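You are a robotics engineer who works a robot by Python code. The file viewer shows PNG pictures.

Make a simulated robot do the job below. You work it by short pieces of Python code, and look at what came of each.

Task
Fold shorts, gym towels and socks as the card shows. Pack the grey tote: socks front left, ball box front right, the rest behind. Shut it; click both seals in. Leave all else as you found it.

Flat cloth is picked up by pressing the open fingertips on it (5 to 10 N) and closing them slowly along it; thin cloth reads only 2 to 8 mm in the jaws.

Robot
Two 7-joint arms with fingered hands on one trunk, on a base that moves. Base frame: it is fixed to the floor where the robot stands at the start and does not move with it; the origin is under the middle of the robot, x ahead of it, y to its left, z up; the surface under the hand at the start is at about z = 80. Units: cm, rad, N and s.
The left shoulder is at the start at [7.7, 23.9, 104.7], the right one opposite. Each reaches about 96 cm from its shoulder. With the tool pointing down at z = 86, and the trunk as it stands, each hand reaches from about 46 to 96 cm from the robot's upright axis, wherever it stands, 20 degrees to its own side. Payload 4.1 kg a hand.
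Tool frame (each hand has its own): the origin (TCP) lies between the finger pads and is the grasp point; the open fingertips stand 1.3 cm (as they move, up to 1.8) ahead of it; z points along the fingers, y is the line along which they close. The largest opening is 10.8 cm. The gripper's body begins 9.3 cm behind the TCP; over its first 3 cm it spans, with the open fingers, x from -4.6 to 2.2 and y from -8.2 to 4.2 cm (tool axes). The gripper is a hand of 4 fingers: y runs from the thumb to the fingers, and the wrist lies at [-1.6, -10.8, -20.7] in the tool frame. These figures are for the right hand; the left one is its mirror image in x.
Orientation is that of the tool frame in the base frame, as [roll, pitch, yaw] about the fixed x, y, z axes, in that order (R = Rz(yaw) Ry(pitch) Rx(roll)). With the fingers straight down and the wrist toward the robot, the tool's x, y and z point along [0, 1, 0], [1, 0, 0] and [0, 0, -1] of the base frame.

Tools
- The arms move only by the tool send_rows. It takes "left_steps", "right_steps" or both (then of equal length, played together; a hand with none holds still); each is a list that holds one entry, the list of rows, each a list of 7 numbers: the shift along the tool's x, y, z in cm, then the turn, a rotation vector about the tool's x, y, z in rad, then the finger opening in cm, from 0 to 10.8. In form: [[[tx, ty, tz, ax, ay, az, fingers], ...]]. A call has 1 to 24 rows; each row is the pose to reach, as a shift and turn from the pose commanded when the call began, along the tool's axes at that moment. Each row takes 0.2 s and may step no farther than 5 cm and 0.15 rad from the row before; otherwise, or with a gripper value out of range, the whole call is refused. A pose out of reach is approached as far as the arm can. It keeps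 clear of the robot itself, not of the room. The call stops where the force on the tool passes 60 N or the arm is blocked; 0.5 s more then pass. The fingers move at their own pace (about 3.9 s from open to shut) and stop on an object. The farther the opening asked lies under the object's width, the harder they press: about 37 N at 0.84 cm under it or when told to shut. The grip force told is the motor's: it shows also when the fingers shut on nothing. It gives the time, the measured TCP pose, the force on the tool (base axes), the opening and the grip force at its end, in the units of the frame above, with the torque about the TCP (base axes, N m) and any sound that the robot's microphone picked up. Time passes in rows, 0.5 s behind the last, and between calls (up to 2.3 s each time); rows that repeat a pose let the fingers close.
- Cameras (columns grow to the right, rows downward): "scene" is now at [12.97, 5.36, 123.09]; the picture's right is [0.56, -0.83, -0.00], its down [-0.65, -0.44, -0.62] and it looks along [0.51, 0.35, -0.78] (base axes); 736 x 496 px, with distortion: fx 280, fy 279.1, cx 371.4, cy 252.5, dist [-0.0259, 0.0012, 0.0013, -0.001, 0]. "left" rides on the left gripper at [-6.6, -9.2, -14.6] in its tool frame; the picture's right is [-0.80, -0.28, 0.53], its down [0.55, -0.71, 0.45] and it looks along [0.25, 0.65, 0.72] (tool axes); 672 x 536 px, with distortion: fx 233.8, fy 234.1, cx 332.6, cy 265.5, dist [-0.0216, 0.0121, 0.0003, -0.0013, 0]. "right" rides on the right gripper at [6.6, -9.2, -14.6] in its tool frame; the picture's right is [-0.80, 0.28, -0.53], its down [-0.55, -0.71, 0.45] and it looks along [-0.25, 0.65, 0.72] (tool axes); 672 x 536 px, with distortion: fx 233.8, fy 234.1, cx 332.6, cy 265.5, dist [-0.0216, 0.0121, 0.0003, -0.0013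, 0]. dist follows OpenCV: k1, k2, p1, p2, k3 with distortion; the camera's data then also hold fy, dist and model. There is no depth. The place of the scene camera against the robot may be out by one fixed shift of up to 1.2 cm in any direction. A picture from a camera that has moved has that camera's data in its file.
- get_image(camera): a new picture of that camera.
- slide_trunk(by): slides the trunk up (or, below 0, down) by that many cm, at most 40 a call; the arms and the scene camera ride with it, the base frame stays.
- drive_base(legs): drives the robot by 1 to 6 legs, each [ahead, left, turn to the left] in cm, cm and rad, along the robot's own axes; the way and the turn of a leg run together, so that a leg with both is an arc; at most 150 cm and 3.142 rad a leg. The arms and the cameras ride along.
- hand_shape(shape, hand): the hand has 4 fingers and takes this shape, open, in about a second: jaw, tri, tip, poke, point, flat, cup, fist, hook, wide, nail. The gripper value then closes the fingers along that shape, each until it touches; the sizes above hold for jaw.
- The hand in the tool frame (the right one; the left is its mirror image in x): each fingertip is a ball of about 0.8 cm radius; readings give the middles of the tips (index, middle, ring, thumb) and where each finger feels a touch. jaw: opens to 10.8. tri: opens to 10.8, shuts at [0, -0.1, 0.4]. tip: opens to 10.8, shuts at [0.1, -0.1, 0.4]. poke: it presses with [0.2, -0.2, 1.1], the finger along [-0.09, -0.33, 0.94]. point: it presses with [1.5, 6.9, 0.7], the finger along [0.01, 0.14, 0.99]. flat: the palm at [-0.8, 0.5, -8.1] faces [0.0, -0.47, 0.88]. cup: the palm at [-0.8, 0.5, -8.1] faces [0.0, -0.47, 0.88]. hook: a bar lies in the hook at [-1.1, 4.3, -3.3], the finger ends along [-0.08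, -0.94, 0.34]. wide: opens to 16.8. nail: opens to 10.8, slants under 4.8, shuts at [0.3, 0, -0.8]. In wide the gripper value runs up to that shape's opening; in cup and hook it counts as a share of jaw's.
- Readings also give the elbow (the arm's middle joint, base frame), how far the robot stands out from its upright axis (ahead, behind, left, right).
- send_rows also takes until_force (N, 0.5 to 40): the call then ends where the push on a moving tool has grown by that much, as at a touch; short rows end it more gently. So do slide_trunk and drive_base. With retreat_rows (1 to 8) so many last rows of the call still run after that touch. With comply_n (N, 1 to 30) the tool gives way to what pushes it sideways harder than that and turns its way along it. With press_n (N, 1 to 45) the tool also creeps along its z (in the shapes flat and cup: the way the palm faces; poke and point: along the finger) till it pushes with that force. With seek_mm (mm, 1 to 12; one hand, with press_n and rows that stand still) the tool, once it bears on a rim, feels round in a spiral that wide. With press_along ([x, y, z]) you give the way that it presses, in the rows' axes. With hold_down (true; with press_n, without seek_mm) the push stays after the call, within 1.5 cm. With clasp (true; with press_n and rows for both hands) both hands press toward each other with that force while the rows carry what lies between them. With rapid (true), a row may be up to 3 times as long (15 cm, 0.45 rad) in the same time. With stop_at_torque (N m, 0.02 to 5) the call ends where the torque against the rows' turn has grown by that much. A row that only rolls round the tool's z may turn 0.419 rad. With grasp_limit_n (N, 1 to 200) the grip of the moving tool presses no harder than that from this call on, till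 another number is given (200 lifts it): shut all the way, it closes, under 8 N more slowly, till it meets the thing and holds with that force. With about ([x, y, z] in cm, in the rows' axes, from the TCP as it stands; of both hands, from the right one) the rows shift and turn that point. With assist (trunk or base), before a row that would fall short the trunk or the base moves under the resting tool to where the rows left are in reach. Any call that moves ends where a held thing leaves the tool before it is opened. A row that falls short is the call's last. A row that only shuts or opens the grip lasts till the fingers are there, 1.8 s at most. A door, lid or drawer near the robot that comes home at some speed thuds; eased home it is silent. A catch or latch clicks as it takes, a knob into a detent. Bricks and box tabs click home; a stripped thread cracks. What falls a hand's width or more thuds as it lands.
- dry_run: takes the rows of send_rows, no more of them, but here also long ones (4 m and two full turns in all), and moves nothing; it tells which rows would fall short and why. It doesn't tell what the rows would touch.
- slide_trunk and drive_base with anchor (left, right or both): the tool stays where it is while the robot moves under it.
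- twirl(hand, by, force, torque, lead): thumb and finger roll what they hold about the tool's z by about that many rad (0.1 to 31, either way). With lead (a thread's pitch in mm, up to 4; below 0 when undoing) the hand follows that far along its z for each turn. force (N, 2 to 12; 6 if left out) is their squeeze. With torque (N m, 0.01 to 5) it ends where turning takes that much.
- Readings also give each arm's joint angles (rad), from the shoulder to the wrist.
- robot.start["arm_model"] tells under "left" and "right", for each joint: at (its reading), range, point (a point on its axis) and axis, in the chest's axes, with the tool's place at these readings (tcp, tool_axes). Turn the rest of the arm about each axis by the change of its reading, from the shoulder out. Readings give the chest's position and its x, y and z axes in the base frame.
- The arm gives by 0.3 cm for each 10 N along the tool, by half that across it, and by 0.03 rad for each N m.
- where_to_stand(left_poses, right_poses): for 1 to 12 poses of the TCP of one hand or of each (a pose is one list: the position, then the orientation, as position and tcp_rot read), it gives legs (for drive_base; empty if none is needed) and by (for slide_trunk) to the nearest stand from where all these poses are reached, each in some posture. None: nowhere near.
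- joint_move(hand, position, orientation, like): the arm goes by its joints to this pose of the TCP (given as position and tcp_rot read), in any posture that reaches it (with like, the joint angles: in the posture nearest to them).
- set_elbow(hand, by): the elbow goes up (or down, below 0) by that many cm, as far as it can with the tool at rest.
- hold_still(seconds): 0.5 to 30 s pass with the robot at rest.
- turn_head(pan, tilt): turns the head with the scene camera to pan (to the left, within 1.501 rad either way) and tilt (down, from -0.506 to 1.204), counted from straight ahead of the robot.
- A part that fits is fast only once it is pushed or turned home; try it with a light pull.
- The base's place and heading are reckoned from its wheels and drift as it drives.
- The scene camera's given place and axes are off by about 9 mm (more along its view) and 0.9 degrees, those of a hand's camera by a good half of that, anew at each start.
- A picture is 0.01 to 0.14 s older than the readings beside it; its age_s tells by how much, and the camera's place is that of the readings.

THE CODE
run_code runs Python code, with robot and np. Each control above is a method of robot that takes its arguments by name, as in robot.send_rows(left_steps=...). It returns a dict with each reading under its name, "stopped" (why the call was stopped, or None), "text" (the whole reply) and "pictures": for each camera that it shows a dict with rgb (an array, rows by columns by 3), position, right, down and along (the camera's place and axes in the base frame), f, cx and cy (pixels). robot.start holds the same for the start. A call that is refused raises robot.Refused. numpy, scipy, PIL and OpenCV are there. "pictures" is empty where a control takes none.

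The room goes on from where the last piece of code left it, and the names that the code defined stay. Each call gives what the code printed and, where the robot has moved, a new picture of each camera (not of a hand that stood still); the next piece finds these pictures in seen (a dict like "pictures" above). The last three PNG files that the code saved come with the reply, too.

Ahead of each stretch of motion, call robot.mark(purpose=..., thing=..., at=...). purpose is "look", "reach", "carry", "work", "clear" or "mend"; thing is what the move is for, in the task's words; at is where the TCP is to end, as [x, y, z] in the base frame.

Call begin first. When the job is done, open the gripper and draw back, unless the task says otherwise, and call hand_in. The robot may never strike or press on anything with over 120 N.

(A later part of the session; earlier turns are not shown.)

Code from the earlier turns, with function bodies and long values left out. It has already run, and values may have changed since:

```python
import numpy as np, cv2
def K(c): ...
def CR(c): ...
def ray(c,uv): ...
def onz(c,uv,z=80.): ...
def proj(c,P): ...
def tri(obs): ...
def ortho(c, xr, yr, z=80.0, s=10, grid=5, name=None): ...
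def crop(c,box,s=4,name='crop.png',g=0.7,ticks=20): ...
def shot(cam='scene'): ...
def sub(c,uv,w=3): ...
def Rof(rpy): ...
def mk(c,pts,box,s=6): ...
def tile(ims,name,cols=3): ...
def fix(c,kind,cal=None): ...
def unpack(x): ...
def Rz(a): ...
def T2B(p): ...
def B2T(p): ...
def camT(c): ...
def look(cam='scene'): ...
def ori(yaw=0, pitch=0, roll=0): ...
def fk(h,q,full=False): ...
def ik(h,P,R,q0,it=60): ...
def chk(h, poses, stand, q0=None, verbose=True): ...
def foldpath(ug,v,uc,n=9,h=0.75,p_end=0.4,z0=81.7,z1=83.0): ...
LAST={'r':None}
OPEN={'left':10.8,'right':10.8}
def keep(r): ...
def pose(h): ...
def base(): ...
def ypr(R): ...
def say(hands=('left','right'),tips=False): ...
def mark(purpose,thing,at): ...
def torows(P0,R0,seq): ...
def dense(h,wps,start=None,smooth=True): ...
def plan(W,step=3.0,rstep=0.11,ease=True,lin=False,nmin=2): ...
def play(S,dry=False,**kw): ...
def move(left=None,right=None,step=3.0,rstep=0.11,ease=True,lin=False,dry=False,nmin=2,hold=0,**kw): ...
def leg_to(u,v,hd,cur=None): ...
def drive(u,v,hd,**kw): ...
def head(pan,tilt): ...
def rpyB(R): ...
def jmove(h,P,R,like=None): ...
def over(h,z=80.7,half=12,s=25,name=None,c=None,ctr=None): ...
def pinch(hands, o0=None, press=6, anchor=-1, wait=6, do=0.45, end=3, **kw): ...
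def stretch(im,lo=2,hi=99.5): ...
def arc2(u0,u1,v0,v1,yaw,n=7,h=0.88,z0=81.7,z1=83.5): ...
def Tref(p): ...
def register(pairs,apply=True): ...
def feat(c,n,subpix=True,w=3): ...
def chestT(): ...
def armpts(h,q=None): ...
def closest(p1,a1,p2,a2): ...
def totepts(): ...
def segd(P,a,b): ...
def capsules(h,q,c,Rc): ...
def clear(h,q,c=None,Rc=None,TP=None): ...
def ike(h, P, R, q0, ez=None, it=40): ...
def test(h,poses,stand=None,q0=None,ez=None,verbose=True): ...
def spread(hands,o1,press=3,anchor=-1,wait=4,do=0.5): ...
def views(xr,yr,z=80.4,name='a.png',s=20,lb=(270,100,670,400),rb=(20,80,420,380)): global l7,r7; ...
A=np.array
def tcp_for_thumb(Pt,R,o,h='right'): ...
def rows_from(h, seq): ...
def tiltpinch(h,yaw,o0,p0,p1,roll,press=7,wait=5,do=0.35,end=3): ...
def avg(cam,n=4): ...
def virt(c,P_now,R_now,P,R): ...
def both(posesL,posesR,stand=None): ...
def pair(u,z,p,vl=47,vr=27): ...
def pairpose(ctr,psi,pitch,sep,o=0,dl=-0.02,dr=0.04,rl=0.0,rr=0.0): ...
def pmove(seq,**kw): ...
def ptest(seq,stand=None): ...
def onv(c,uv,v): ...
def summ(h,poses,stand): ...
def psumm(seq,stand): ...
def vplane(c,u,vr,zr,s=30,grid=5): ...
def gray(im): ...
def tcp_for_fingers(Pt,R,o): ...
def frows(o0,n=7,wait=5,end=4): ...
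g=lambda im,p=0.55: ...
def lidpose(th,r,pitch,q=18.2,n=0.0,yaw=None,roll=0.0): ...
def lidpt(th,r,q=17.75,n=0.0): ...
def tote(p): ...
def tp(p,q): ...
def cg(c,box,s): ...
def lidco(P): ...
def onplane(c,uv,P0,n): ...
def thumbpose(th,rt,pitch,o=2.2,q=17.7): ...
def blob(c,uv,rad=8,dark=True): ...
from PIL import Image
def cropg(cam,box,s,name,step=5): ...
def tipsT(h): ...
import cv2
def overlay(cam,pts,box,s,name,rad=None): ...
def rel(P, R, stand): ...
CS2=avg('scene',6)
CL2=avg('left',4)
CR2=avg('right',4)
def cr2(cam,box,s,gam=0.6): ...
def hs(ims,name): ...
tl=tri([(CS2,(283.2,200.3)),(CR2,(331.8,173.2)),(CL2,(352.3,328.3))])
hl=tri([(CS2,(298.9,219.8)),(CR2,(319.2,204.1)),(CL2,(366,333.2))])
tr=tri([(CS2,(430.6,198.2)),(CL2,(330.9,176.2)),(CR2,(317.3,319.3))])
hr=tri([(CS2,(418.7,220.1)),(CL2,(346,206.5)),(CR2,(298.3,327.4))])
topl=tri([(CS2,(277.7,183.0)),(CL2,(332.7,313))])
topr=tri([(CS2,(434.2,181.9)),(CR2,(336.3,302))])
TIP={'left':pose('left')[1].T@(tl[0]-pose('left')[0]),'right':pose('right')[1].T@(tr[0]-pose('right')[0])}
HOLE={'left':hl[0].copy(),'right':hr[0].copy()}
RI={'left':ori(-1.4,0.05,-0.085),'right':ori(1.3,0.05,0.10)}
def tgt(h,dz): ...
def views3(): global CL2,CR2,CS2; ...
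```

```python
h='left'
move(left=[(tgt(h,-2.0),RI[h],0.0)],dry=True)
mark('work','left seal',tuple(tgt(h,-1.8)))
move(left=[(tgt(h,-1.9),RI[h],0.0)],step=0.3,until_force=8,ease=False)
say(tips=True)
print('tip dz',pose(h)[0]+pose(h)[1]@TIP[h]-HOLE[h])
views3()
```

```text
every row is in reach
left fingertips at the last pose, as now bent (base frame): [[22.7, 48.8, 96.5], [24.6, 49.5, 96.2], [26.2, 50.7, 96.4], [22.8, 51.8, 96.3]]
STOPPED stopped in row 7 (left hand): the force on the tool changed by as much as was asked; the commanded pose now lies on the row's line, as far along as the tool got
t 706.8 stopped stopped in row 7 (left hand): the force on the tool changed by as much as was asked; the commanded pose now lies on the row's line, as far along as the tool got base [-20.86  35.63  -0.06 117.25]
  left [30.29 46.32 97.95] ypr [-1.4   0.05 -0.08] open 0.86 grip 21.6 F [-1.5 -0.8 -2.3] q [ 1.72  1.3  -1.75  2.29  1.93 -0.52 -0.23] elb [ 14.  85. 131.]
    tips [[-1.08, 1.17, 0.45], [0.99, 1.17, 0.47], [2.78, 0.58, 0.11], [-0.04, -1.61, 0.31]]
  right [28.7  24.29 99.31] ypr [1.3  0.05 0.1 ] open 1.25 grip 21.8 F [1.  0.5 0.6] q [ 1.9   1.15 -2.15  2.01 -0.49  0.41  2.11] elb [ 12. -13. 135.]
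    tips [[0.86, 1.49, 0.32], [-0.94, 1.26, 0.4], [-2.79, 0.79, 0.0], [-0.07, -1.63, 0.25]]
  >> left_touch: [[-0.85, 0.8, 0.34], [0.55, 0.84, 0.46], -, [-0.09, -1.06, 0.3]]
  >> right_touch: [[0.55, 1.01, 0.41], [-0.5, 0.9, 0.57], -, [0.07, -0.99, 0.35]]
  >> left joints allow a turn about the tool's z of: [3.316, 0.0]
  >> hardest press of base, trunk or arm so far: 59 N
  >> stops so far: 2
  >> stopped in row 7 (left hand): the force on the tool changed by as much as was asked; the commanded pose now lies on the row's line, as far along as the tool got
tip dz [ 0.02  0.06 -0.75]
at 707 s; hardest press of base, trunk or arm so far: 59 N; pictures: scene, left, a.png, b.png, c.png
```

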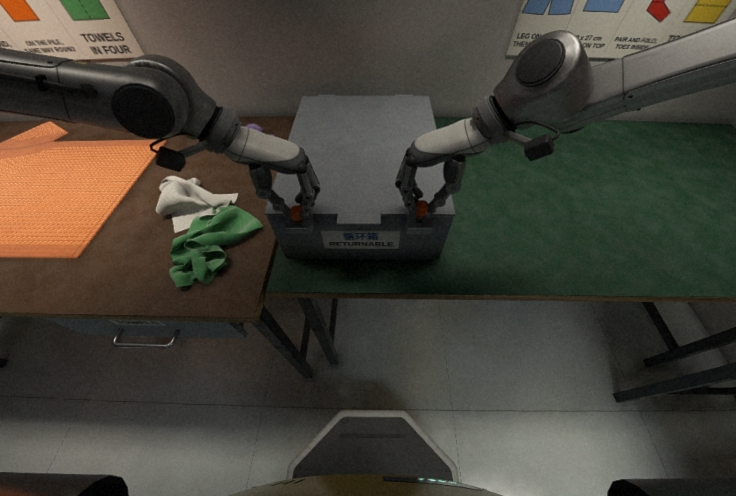

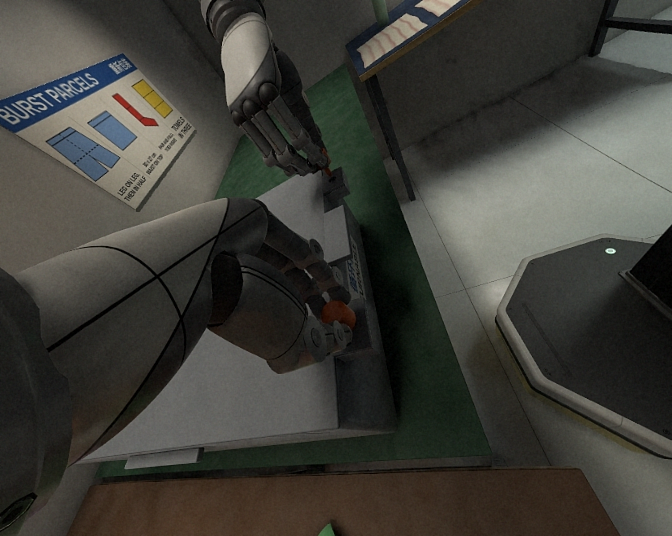

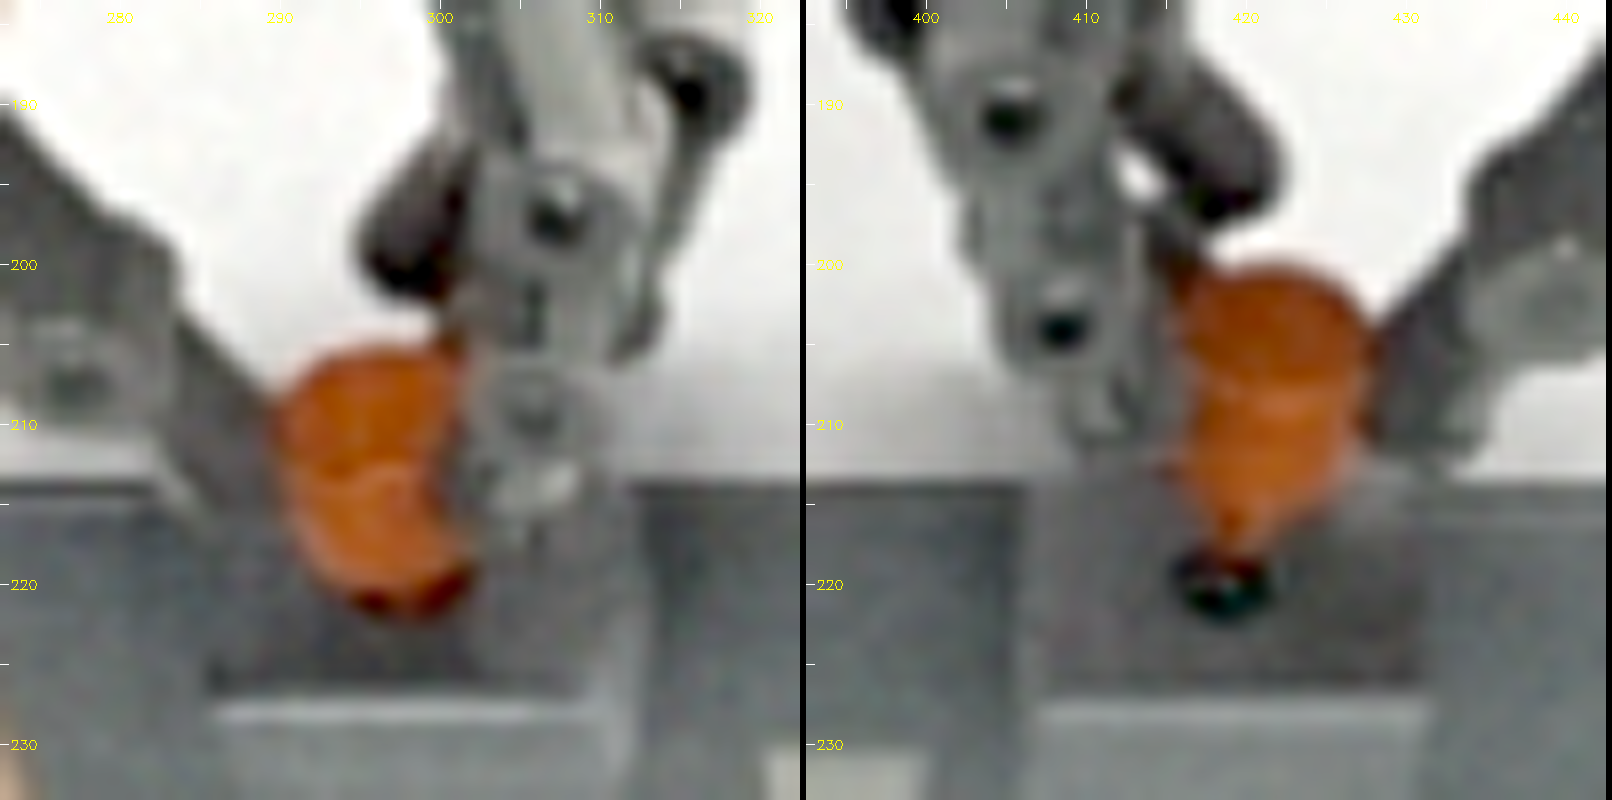

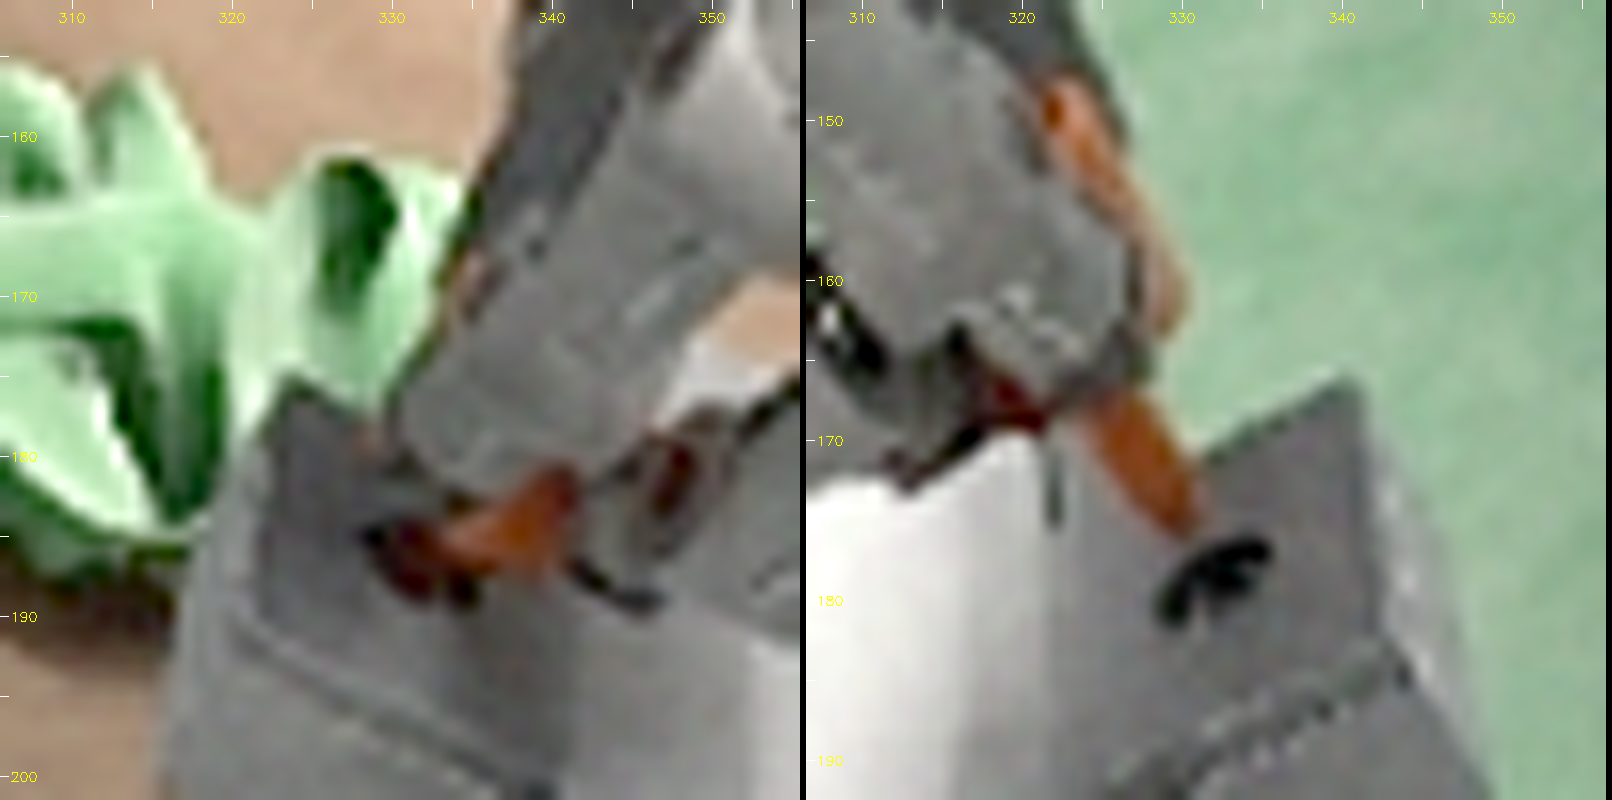

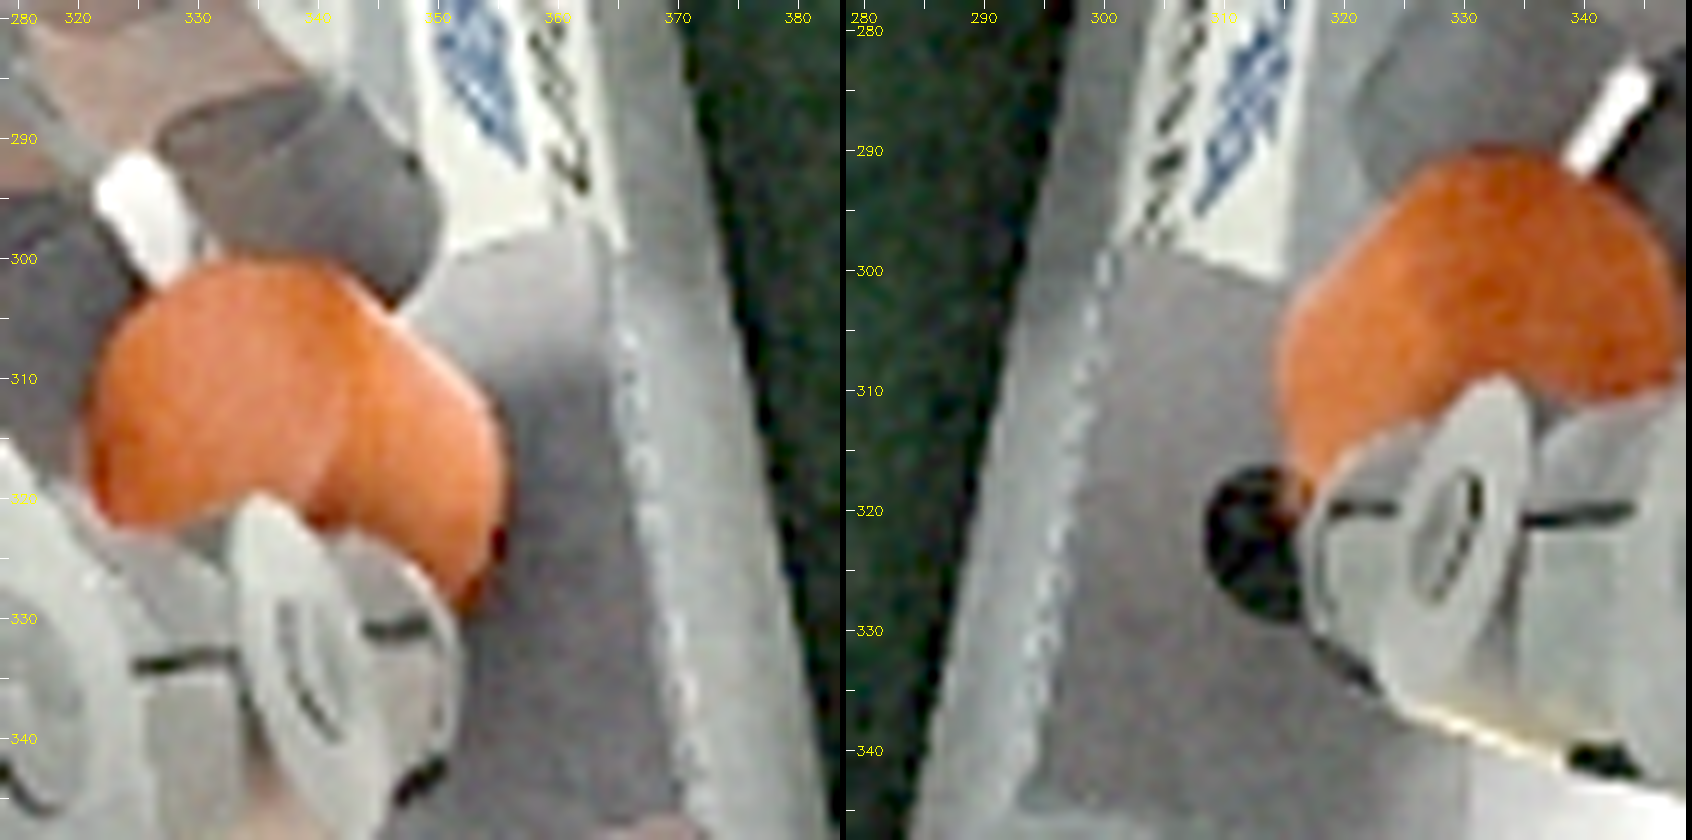

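```python
def pressdown(h,N,n=7,**kw):
    R_=pose(h)[1]; d=(R_.T@A((0,0,-1.0))).round(4).tolist()
    rows=[[0,0,0,0,0,0,float(OPEN[h])]]*n
    r_=robot.send_rows(**{h+'_steps':[rows]},press_n=N,press_along=d,**kw)
    keep(r_); return r_
print(OPEN)
mark('work','left seal',tuple(tgt('left',-1.8)))
r_=pressdown('left',25)
say(('left',),tips=True)
print([l for l in r_['text'].split('\n') if any(w in l.lower() for w in ('sound','click','heard','press','mic'))])
print('tip dz',pose('left')[0]+pose('left')[1]@TIP['left']-HOLE['left'])
views3()
```

```text
{'left': 0.0, 'right': 0.0}
t 708.7 stopped None base [-20.86  35.64  -0.06 117.28]
  left [30.22 46.29 96.79] ypr [-1.4   0.05 -0.08] open 1.07 grip 22.2 F [-3.3  3.2 22.9] q [ 1.69  1.29 -1.76  2.29  1.89 -0.49 -0.21] elb [ 15.  85. 131.]
    tips [[-0.93, 1.18, 0.44], [1.07, 1.12, 0.35], [2.78, 0.58, 0.11], [-0.04, -1.61, 0.31]]
  >> left_mean force: [-2.34, 1.26, 14.01]
  >> left_touch: [[-0.71, 0.86, 0.35], [0.7, 0.66, 0.65], -, [-0.07, -1.07, 0.42]]
  >> right_mean force: [0.91, 0.15, 0.31]
  >> right_touch: [[0.64, 0.92, 0.45], [-0.51, 0.9, 0.55], -, [0.04, -1.12, 0.35]]
  >> left joints allow a turn about the tool's z of: [3.316, 0.0]
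  >> heard: snap
  >> hardest press of base, trunk or arm so far: 59 N
  >> stops so far: 2
['heard: snap', 'hardest press of base, trunk or arm so far: 59 N']
tip dz [-0.03  0.01 -1.91]
at 709 s; hardest press of base, trunk or arm so far: 59 N; pictures: scene, left, a.png, b.png, c.png
```

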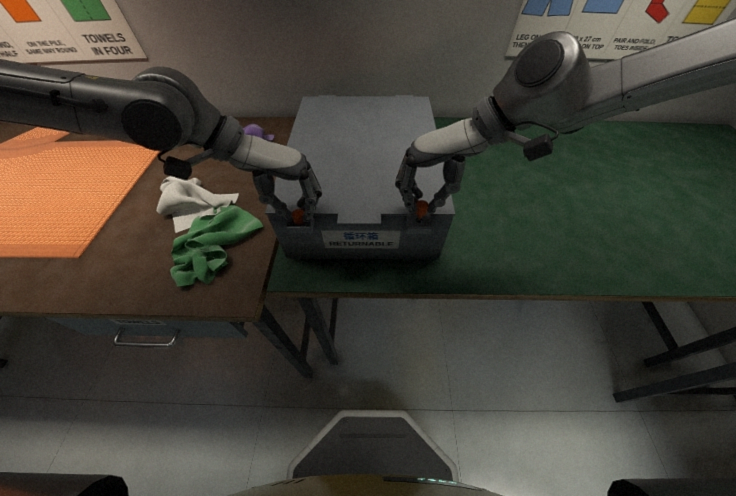

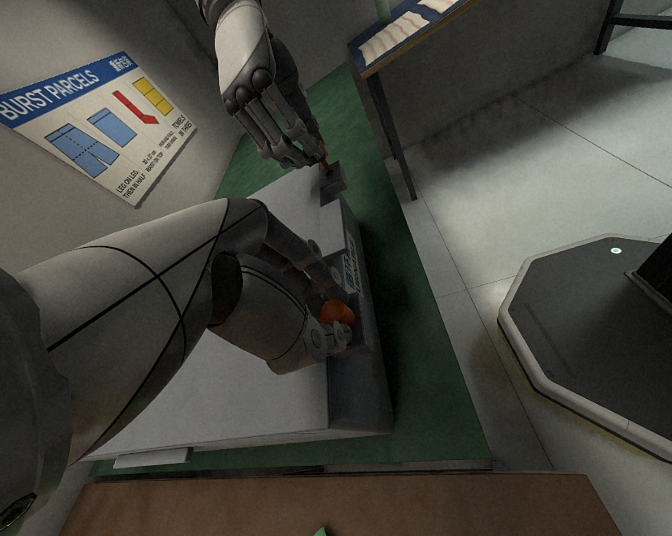

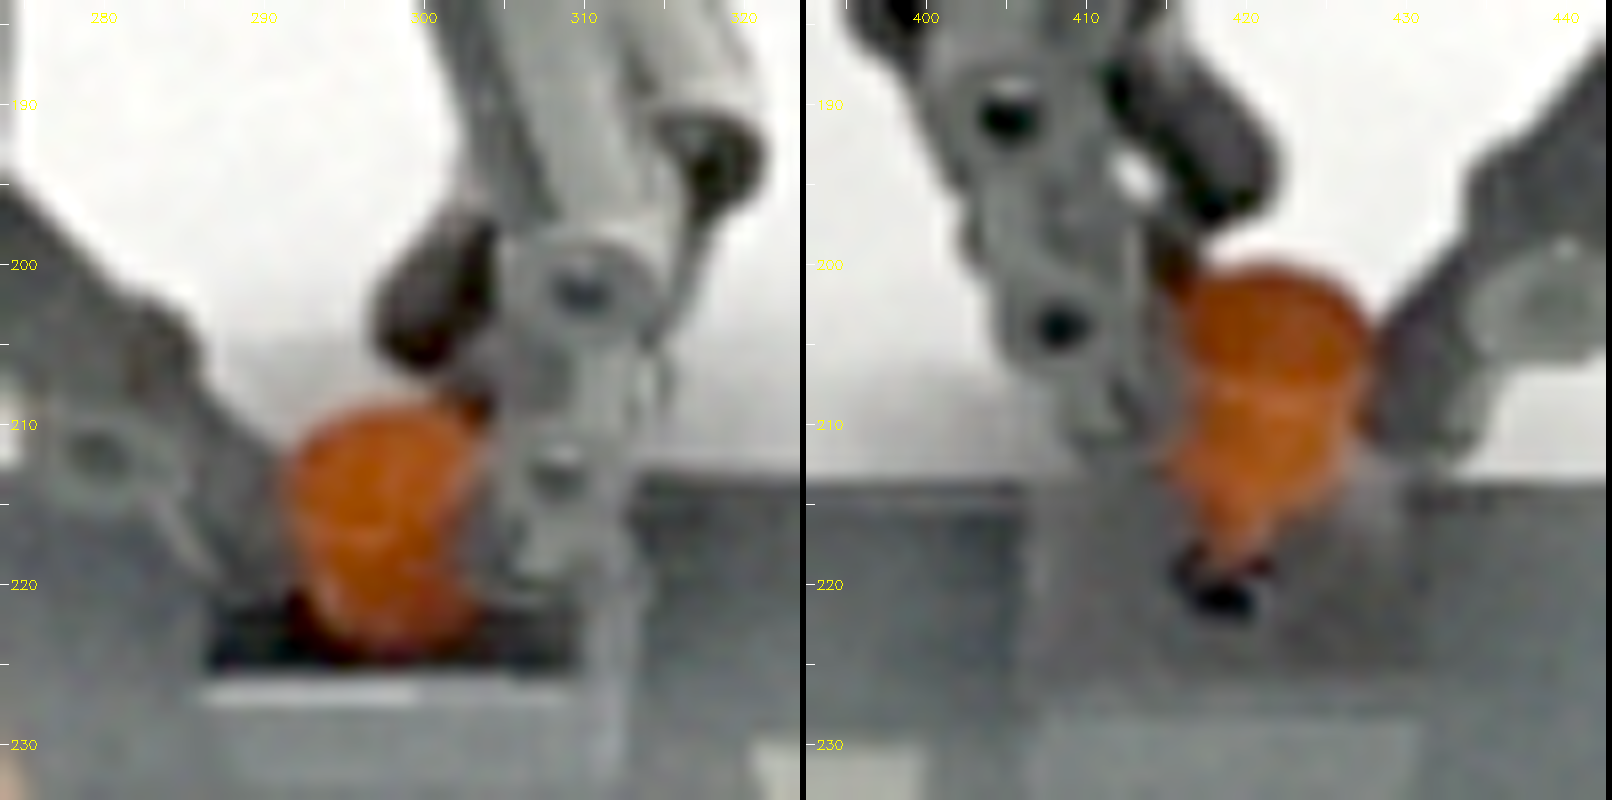

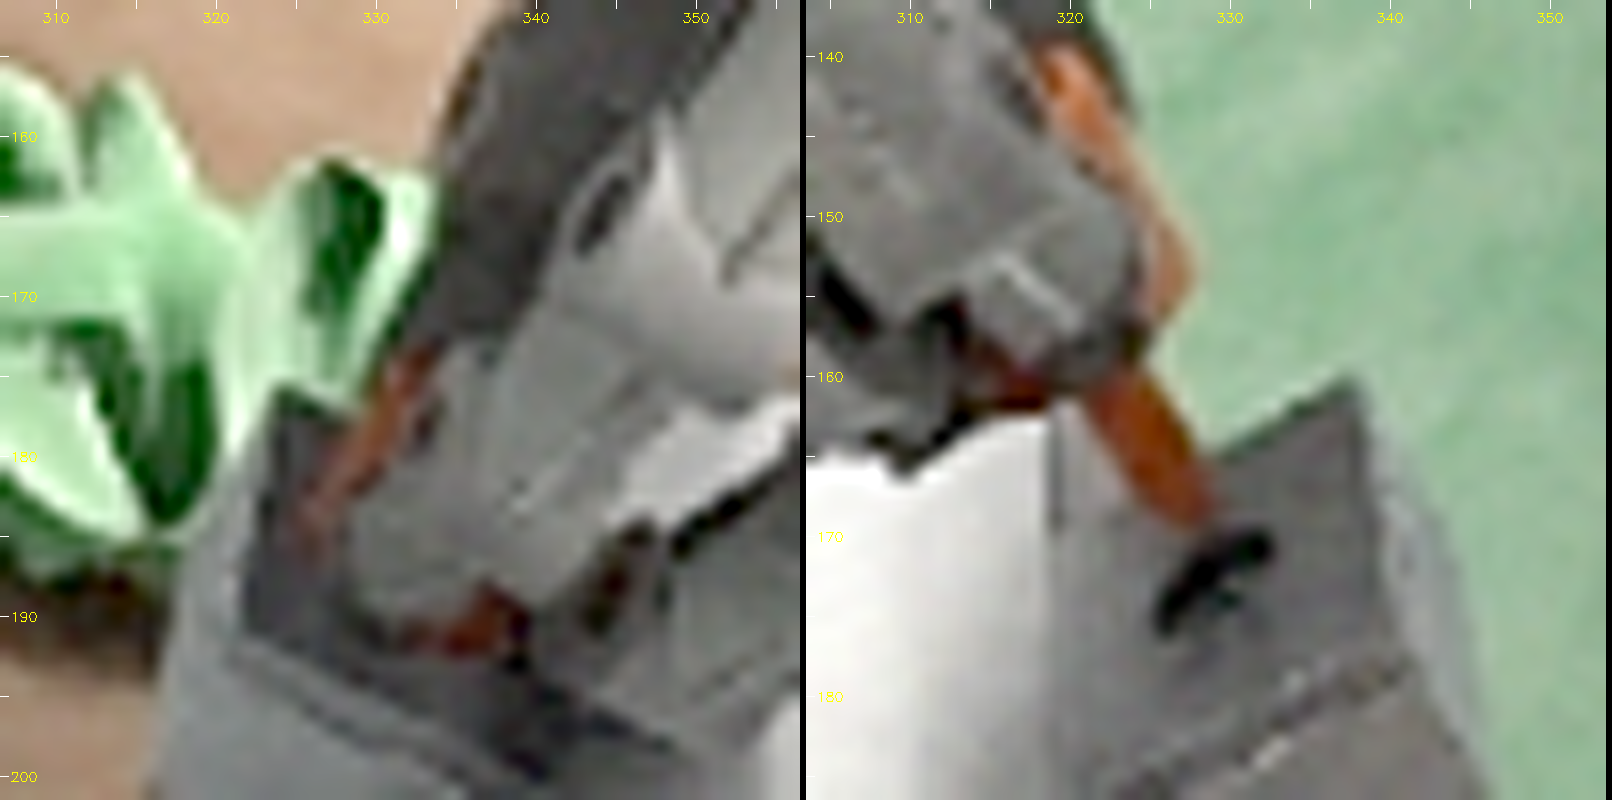

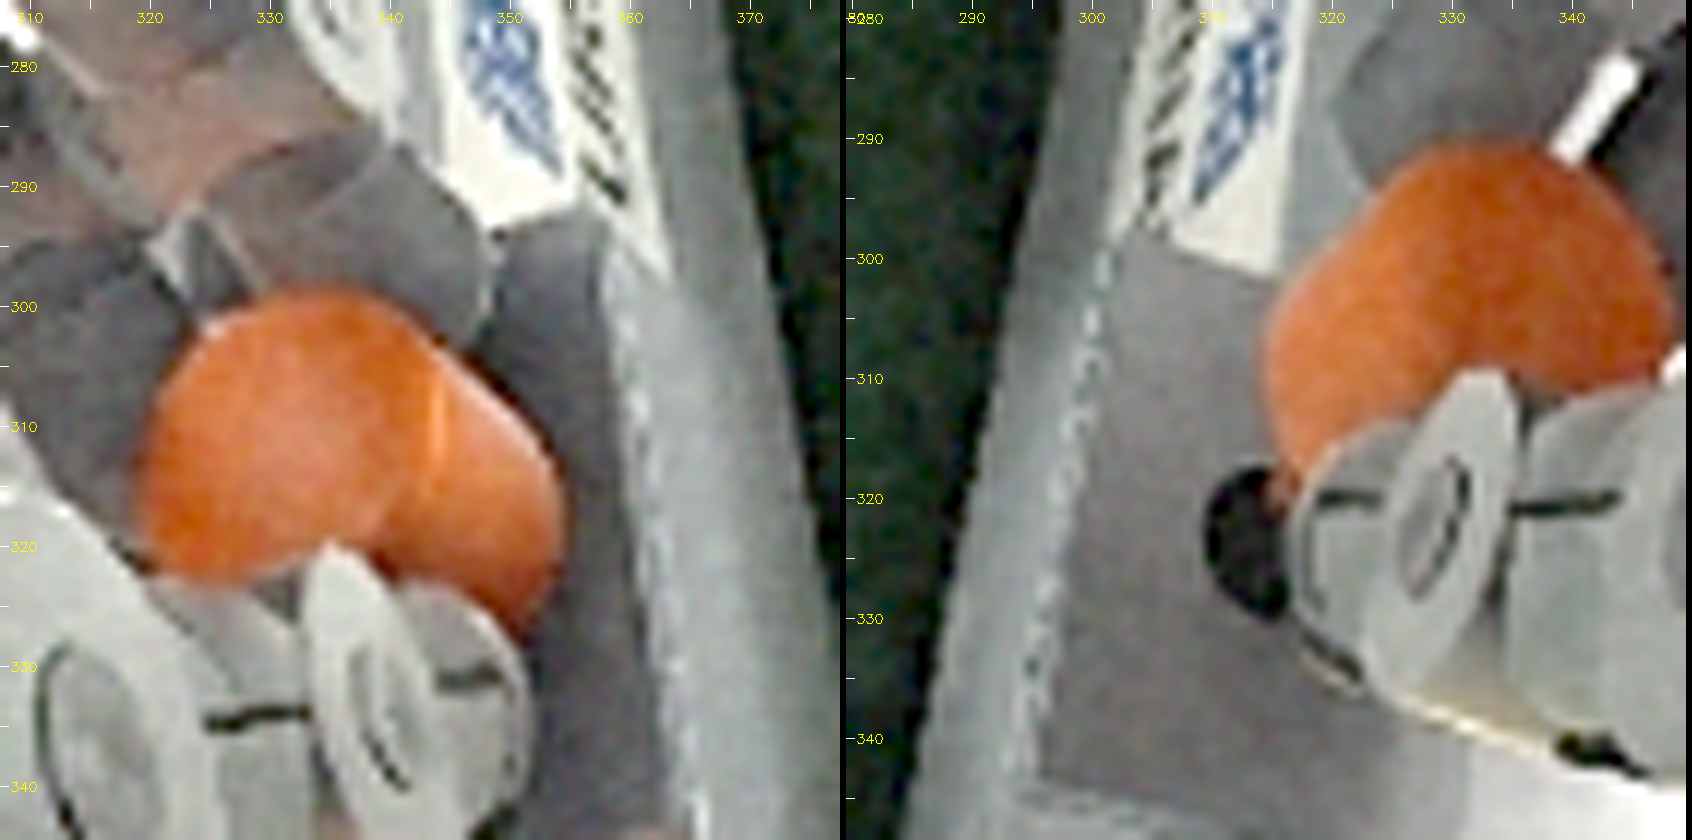

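```python
h='right'
mark('work','right seal',tuple(tgt(h,-1.8)))
move(right=[(tgt(h,-0.7),RI[h],0.0)],step=0.35,until_force=8,ease=False)
dz=pose(h)[0]+pose(h)[1]@TIP[h]-HOLE[h]; print('tip dz',dz,LAST['r']['stopped'],LAST['r']['right_ft_force'])
if dz[2]<-0.55:
    r_=pressdown('right',25)
say(tips=True)
print('tip dz',pose(h)[0]+pose(h)[1]@TIP[h]-HOLE[h])
views3()
```

```text
tip dz [ 0.05  0.05 -0.46] None [0.9, -0.1, 5.5]
t 710.2 stopped None base [-20.86  35.63  -0.06 117.28]
  left [30.22 46.28 96.79] ypr [-1.4   0.05 -0.08] open 1.07 grip 22.3 F [-2.8  3.3 22.6] q [ 1.69  1.29 -1.76  2.29  1.89 -0.49 -0.21] elb [ 15.  85. 131.]
    tips [[-0.93, 1.18, 0.44], [1.07, 1.12, 0.35], [2.78, 0.58, 0.11], [-0.04, -1.61, 0.31]]
  right [28.77 24.28 98.11] ypr [1.3  0.05 0.1 ] open 1.3 grip 21.6 F [ 0.9 -0.2  5.5] q [ 1.86  1.14 -2.14  2.   -0.49  0.39  2.09] elb [ 13. -13. 134.]
    tips [[0.88, 1.29, 0.38], [-0.94, 1.26, 0.4], [-2.79, 0.79, 0.0], [-0.07, -1.63, 0.25]]
  >> left_touch: [[-0.64, 0.89, 0.41], [0.6, 0.69, 0.9], -, [-0.08, -1.04, 0.3]]
  >> right_touch: [[0.56, 0.92, 0.29], [-0.57, 0.88, 0.63], -, [0.01, -1.09, 0.27]]
  >> right joints allow a turn about the tool's z of: [0.524, -5.76]
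  >> hardest press of base, trunk or arm so far: 59 N
  >> stops so far: 2
tip dz [ 0.05  0.05 -0.46]
at 710 s; hardest press of base, trunk or arm so far: 59 N; pictures: scene, right, a.png, b.png, c.png
```

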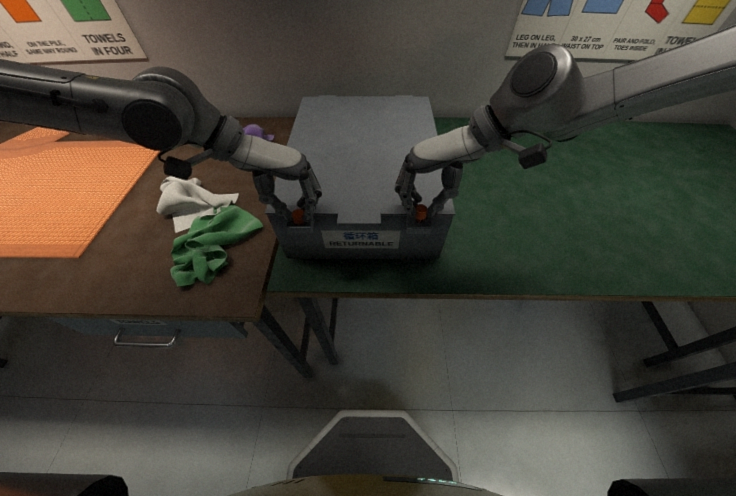

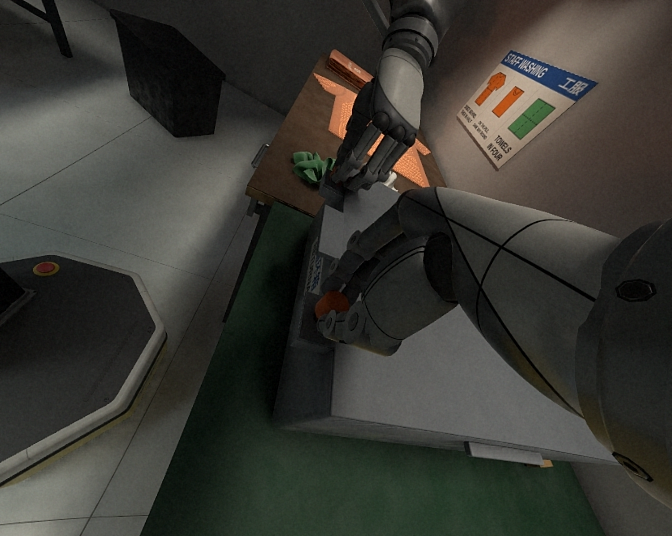

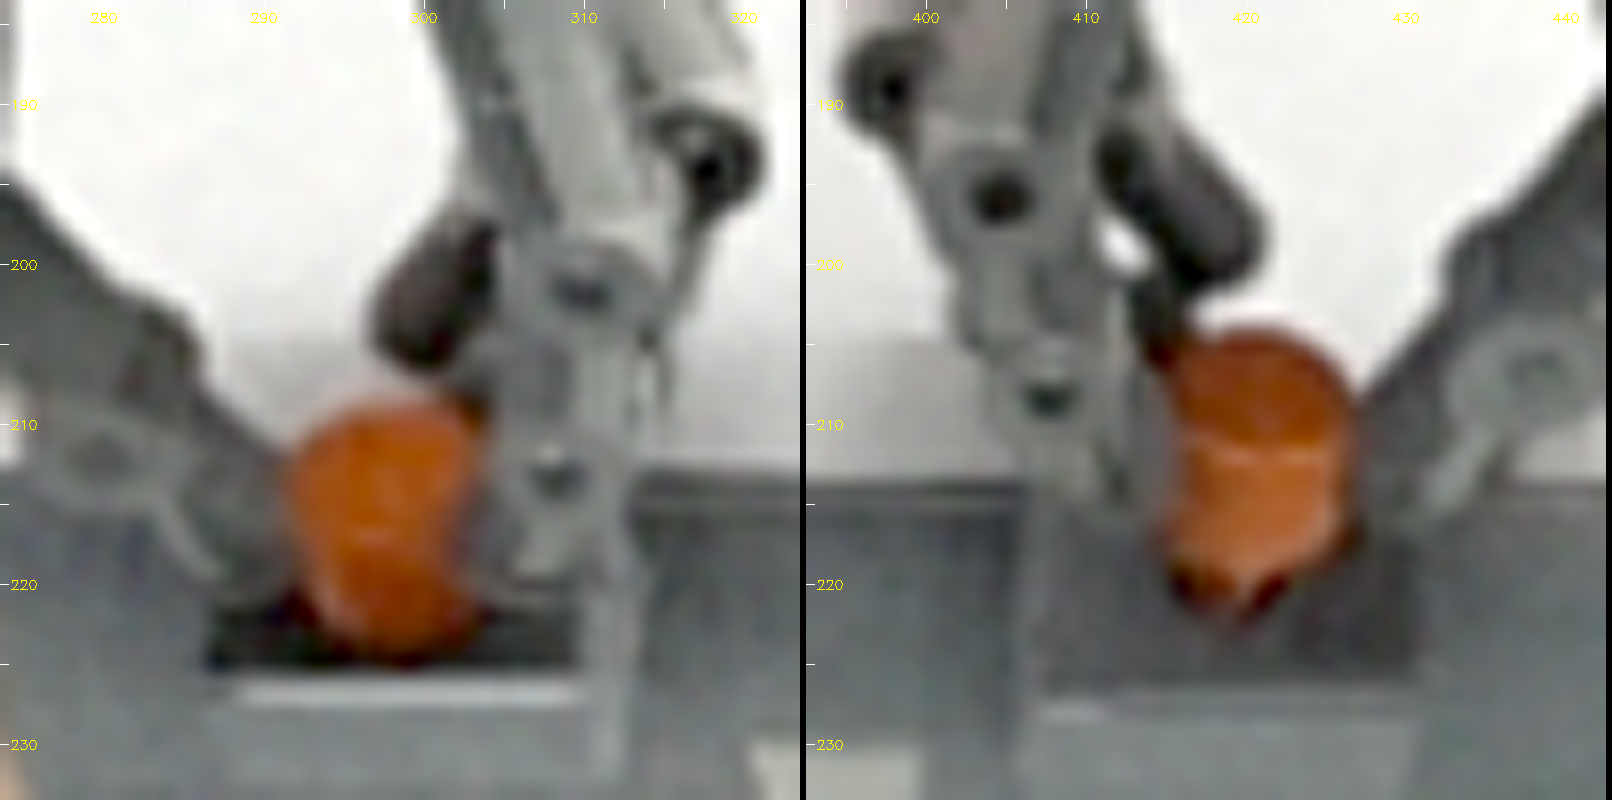

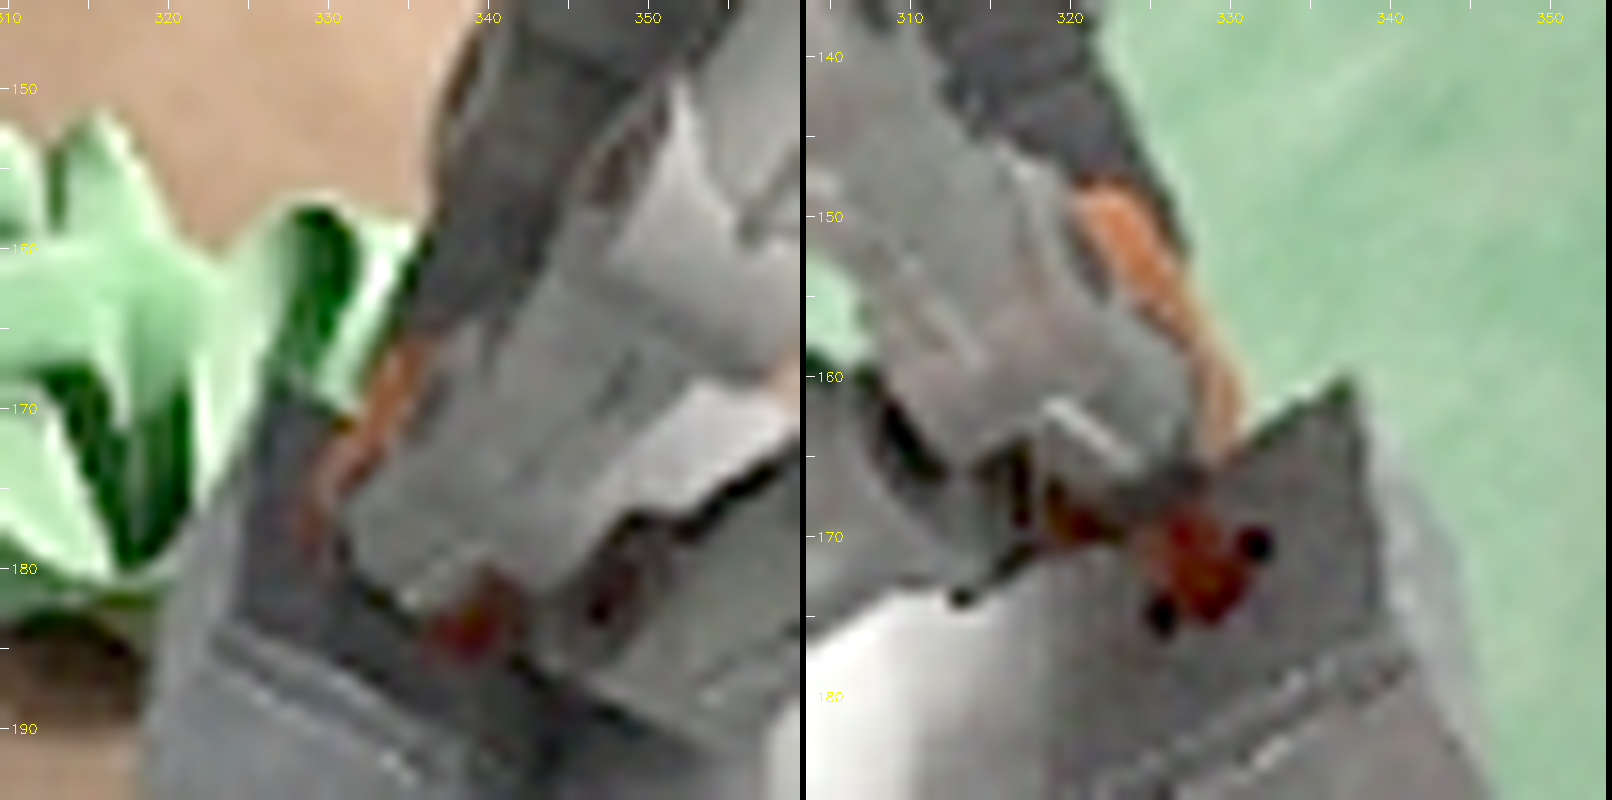

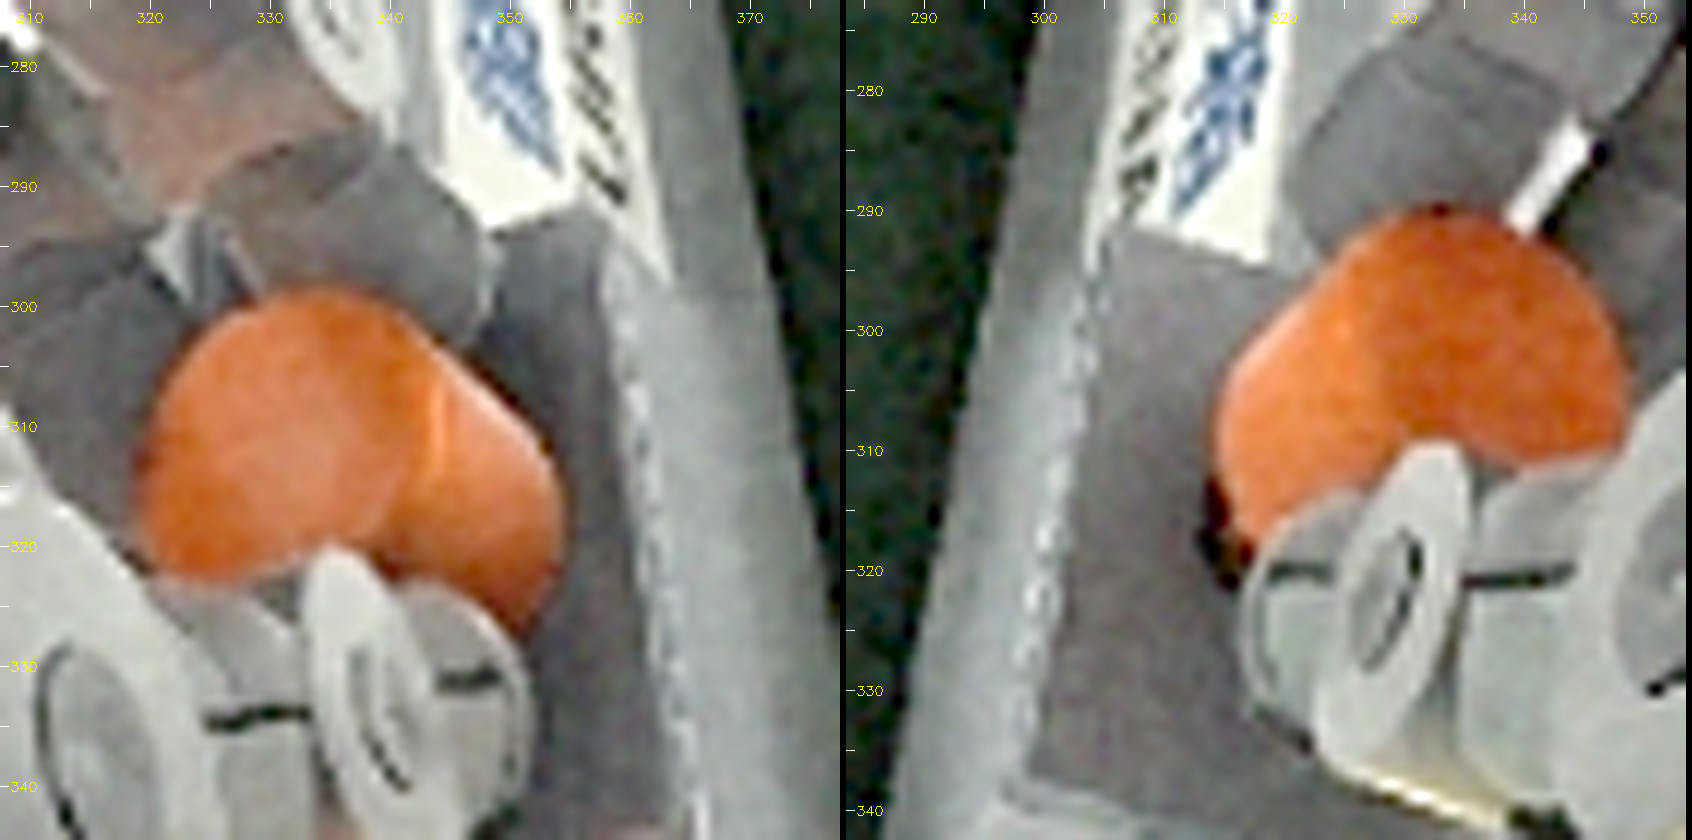

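```python
r_=pressdown('right',25)
say(tips=True)
print('tip dz',pose('right')[0]+pose('right')[1]@TIP['right']-HOLE['right'])
views3()
```

```text
t 712.1 stopped None base [-20.86  35.63  -0.06 117.28]
  left [30.21 46.28 96.79] ypr [-1.4   0.05 -0.08] open 1.07 grip 21.8 F [-1.3  3.3 21.7] q [ 1.69  1.29 -1.76  2.29  1.89 -0.49 -0.22] elb [ 15.  85. 131.]
    tips [[-0.93, 1.18, 0.44], [1.07, 1.12, 0.35], [2.78, 0.58, 0.11], [-0.04, -1.61, 0.31]]
  right [28.79 24.21 97.02] ypr [1.3  0.06 0.09] open 1.48 grip 22.1 F [-0.4 -2.1 23.6] q [ 1.83  1.13 -2.14  1.99 -0.49  0.37  2.08] elb [ 13. -13. 133.]
    tips [[0.82, 1.43, 0.46], [-0.99, 1.33, 0.39], [-2.79, 0.79, 0.0], [0.01, -1.5, 0.19]]
  >> left_mean force: [-2.19, 2.56, 21.78]
  >> left_touch: [[-0.64, 0.96, 0.39], [0.64, 0.69, 0.76], -, [-0.16, -1.1, 0.27]]
  >> right_mean force: [0.36, -0.49, 16.24]
  >> right_touch: [[0.78, 1.07, 0.23], [-0.71, 0.92, 0.37], -, [-0.1, -1.0, 0.36]]
  >> right joints allow a turn about the tool's z of: [0.524, -5.585]
  >> hardest press of base, trunk or arm so far: 59 N
  >> stops so far: 2
tip dz [ 0.08 -0.02 -1.55]
at 712 s; hardest press of base, trunk or arm so far: 59 N; pictures: scene, right, a.png, b.png, c.png
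```

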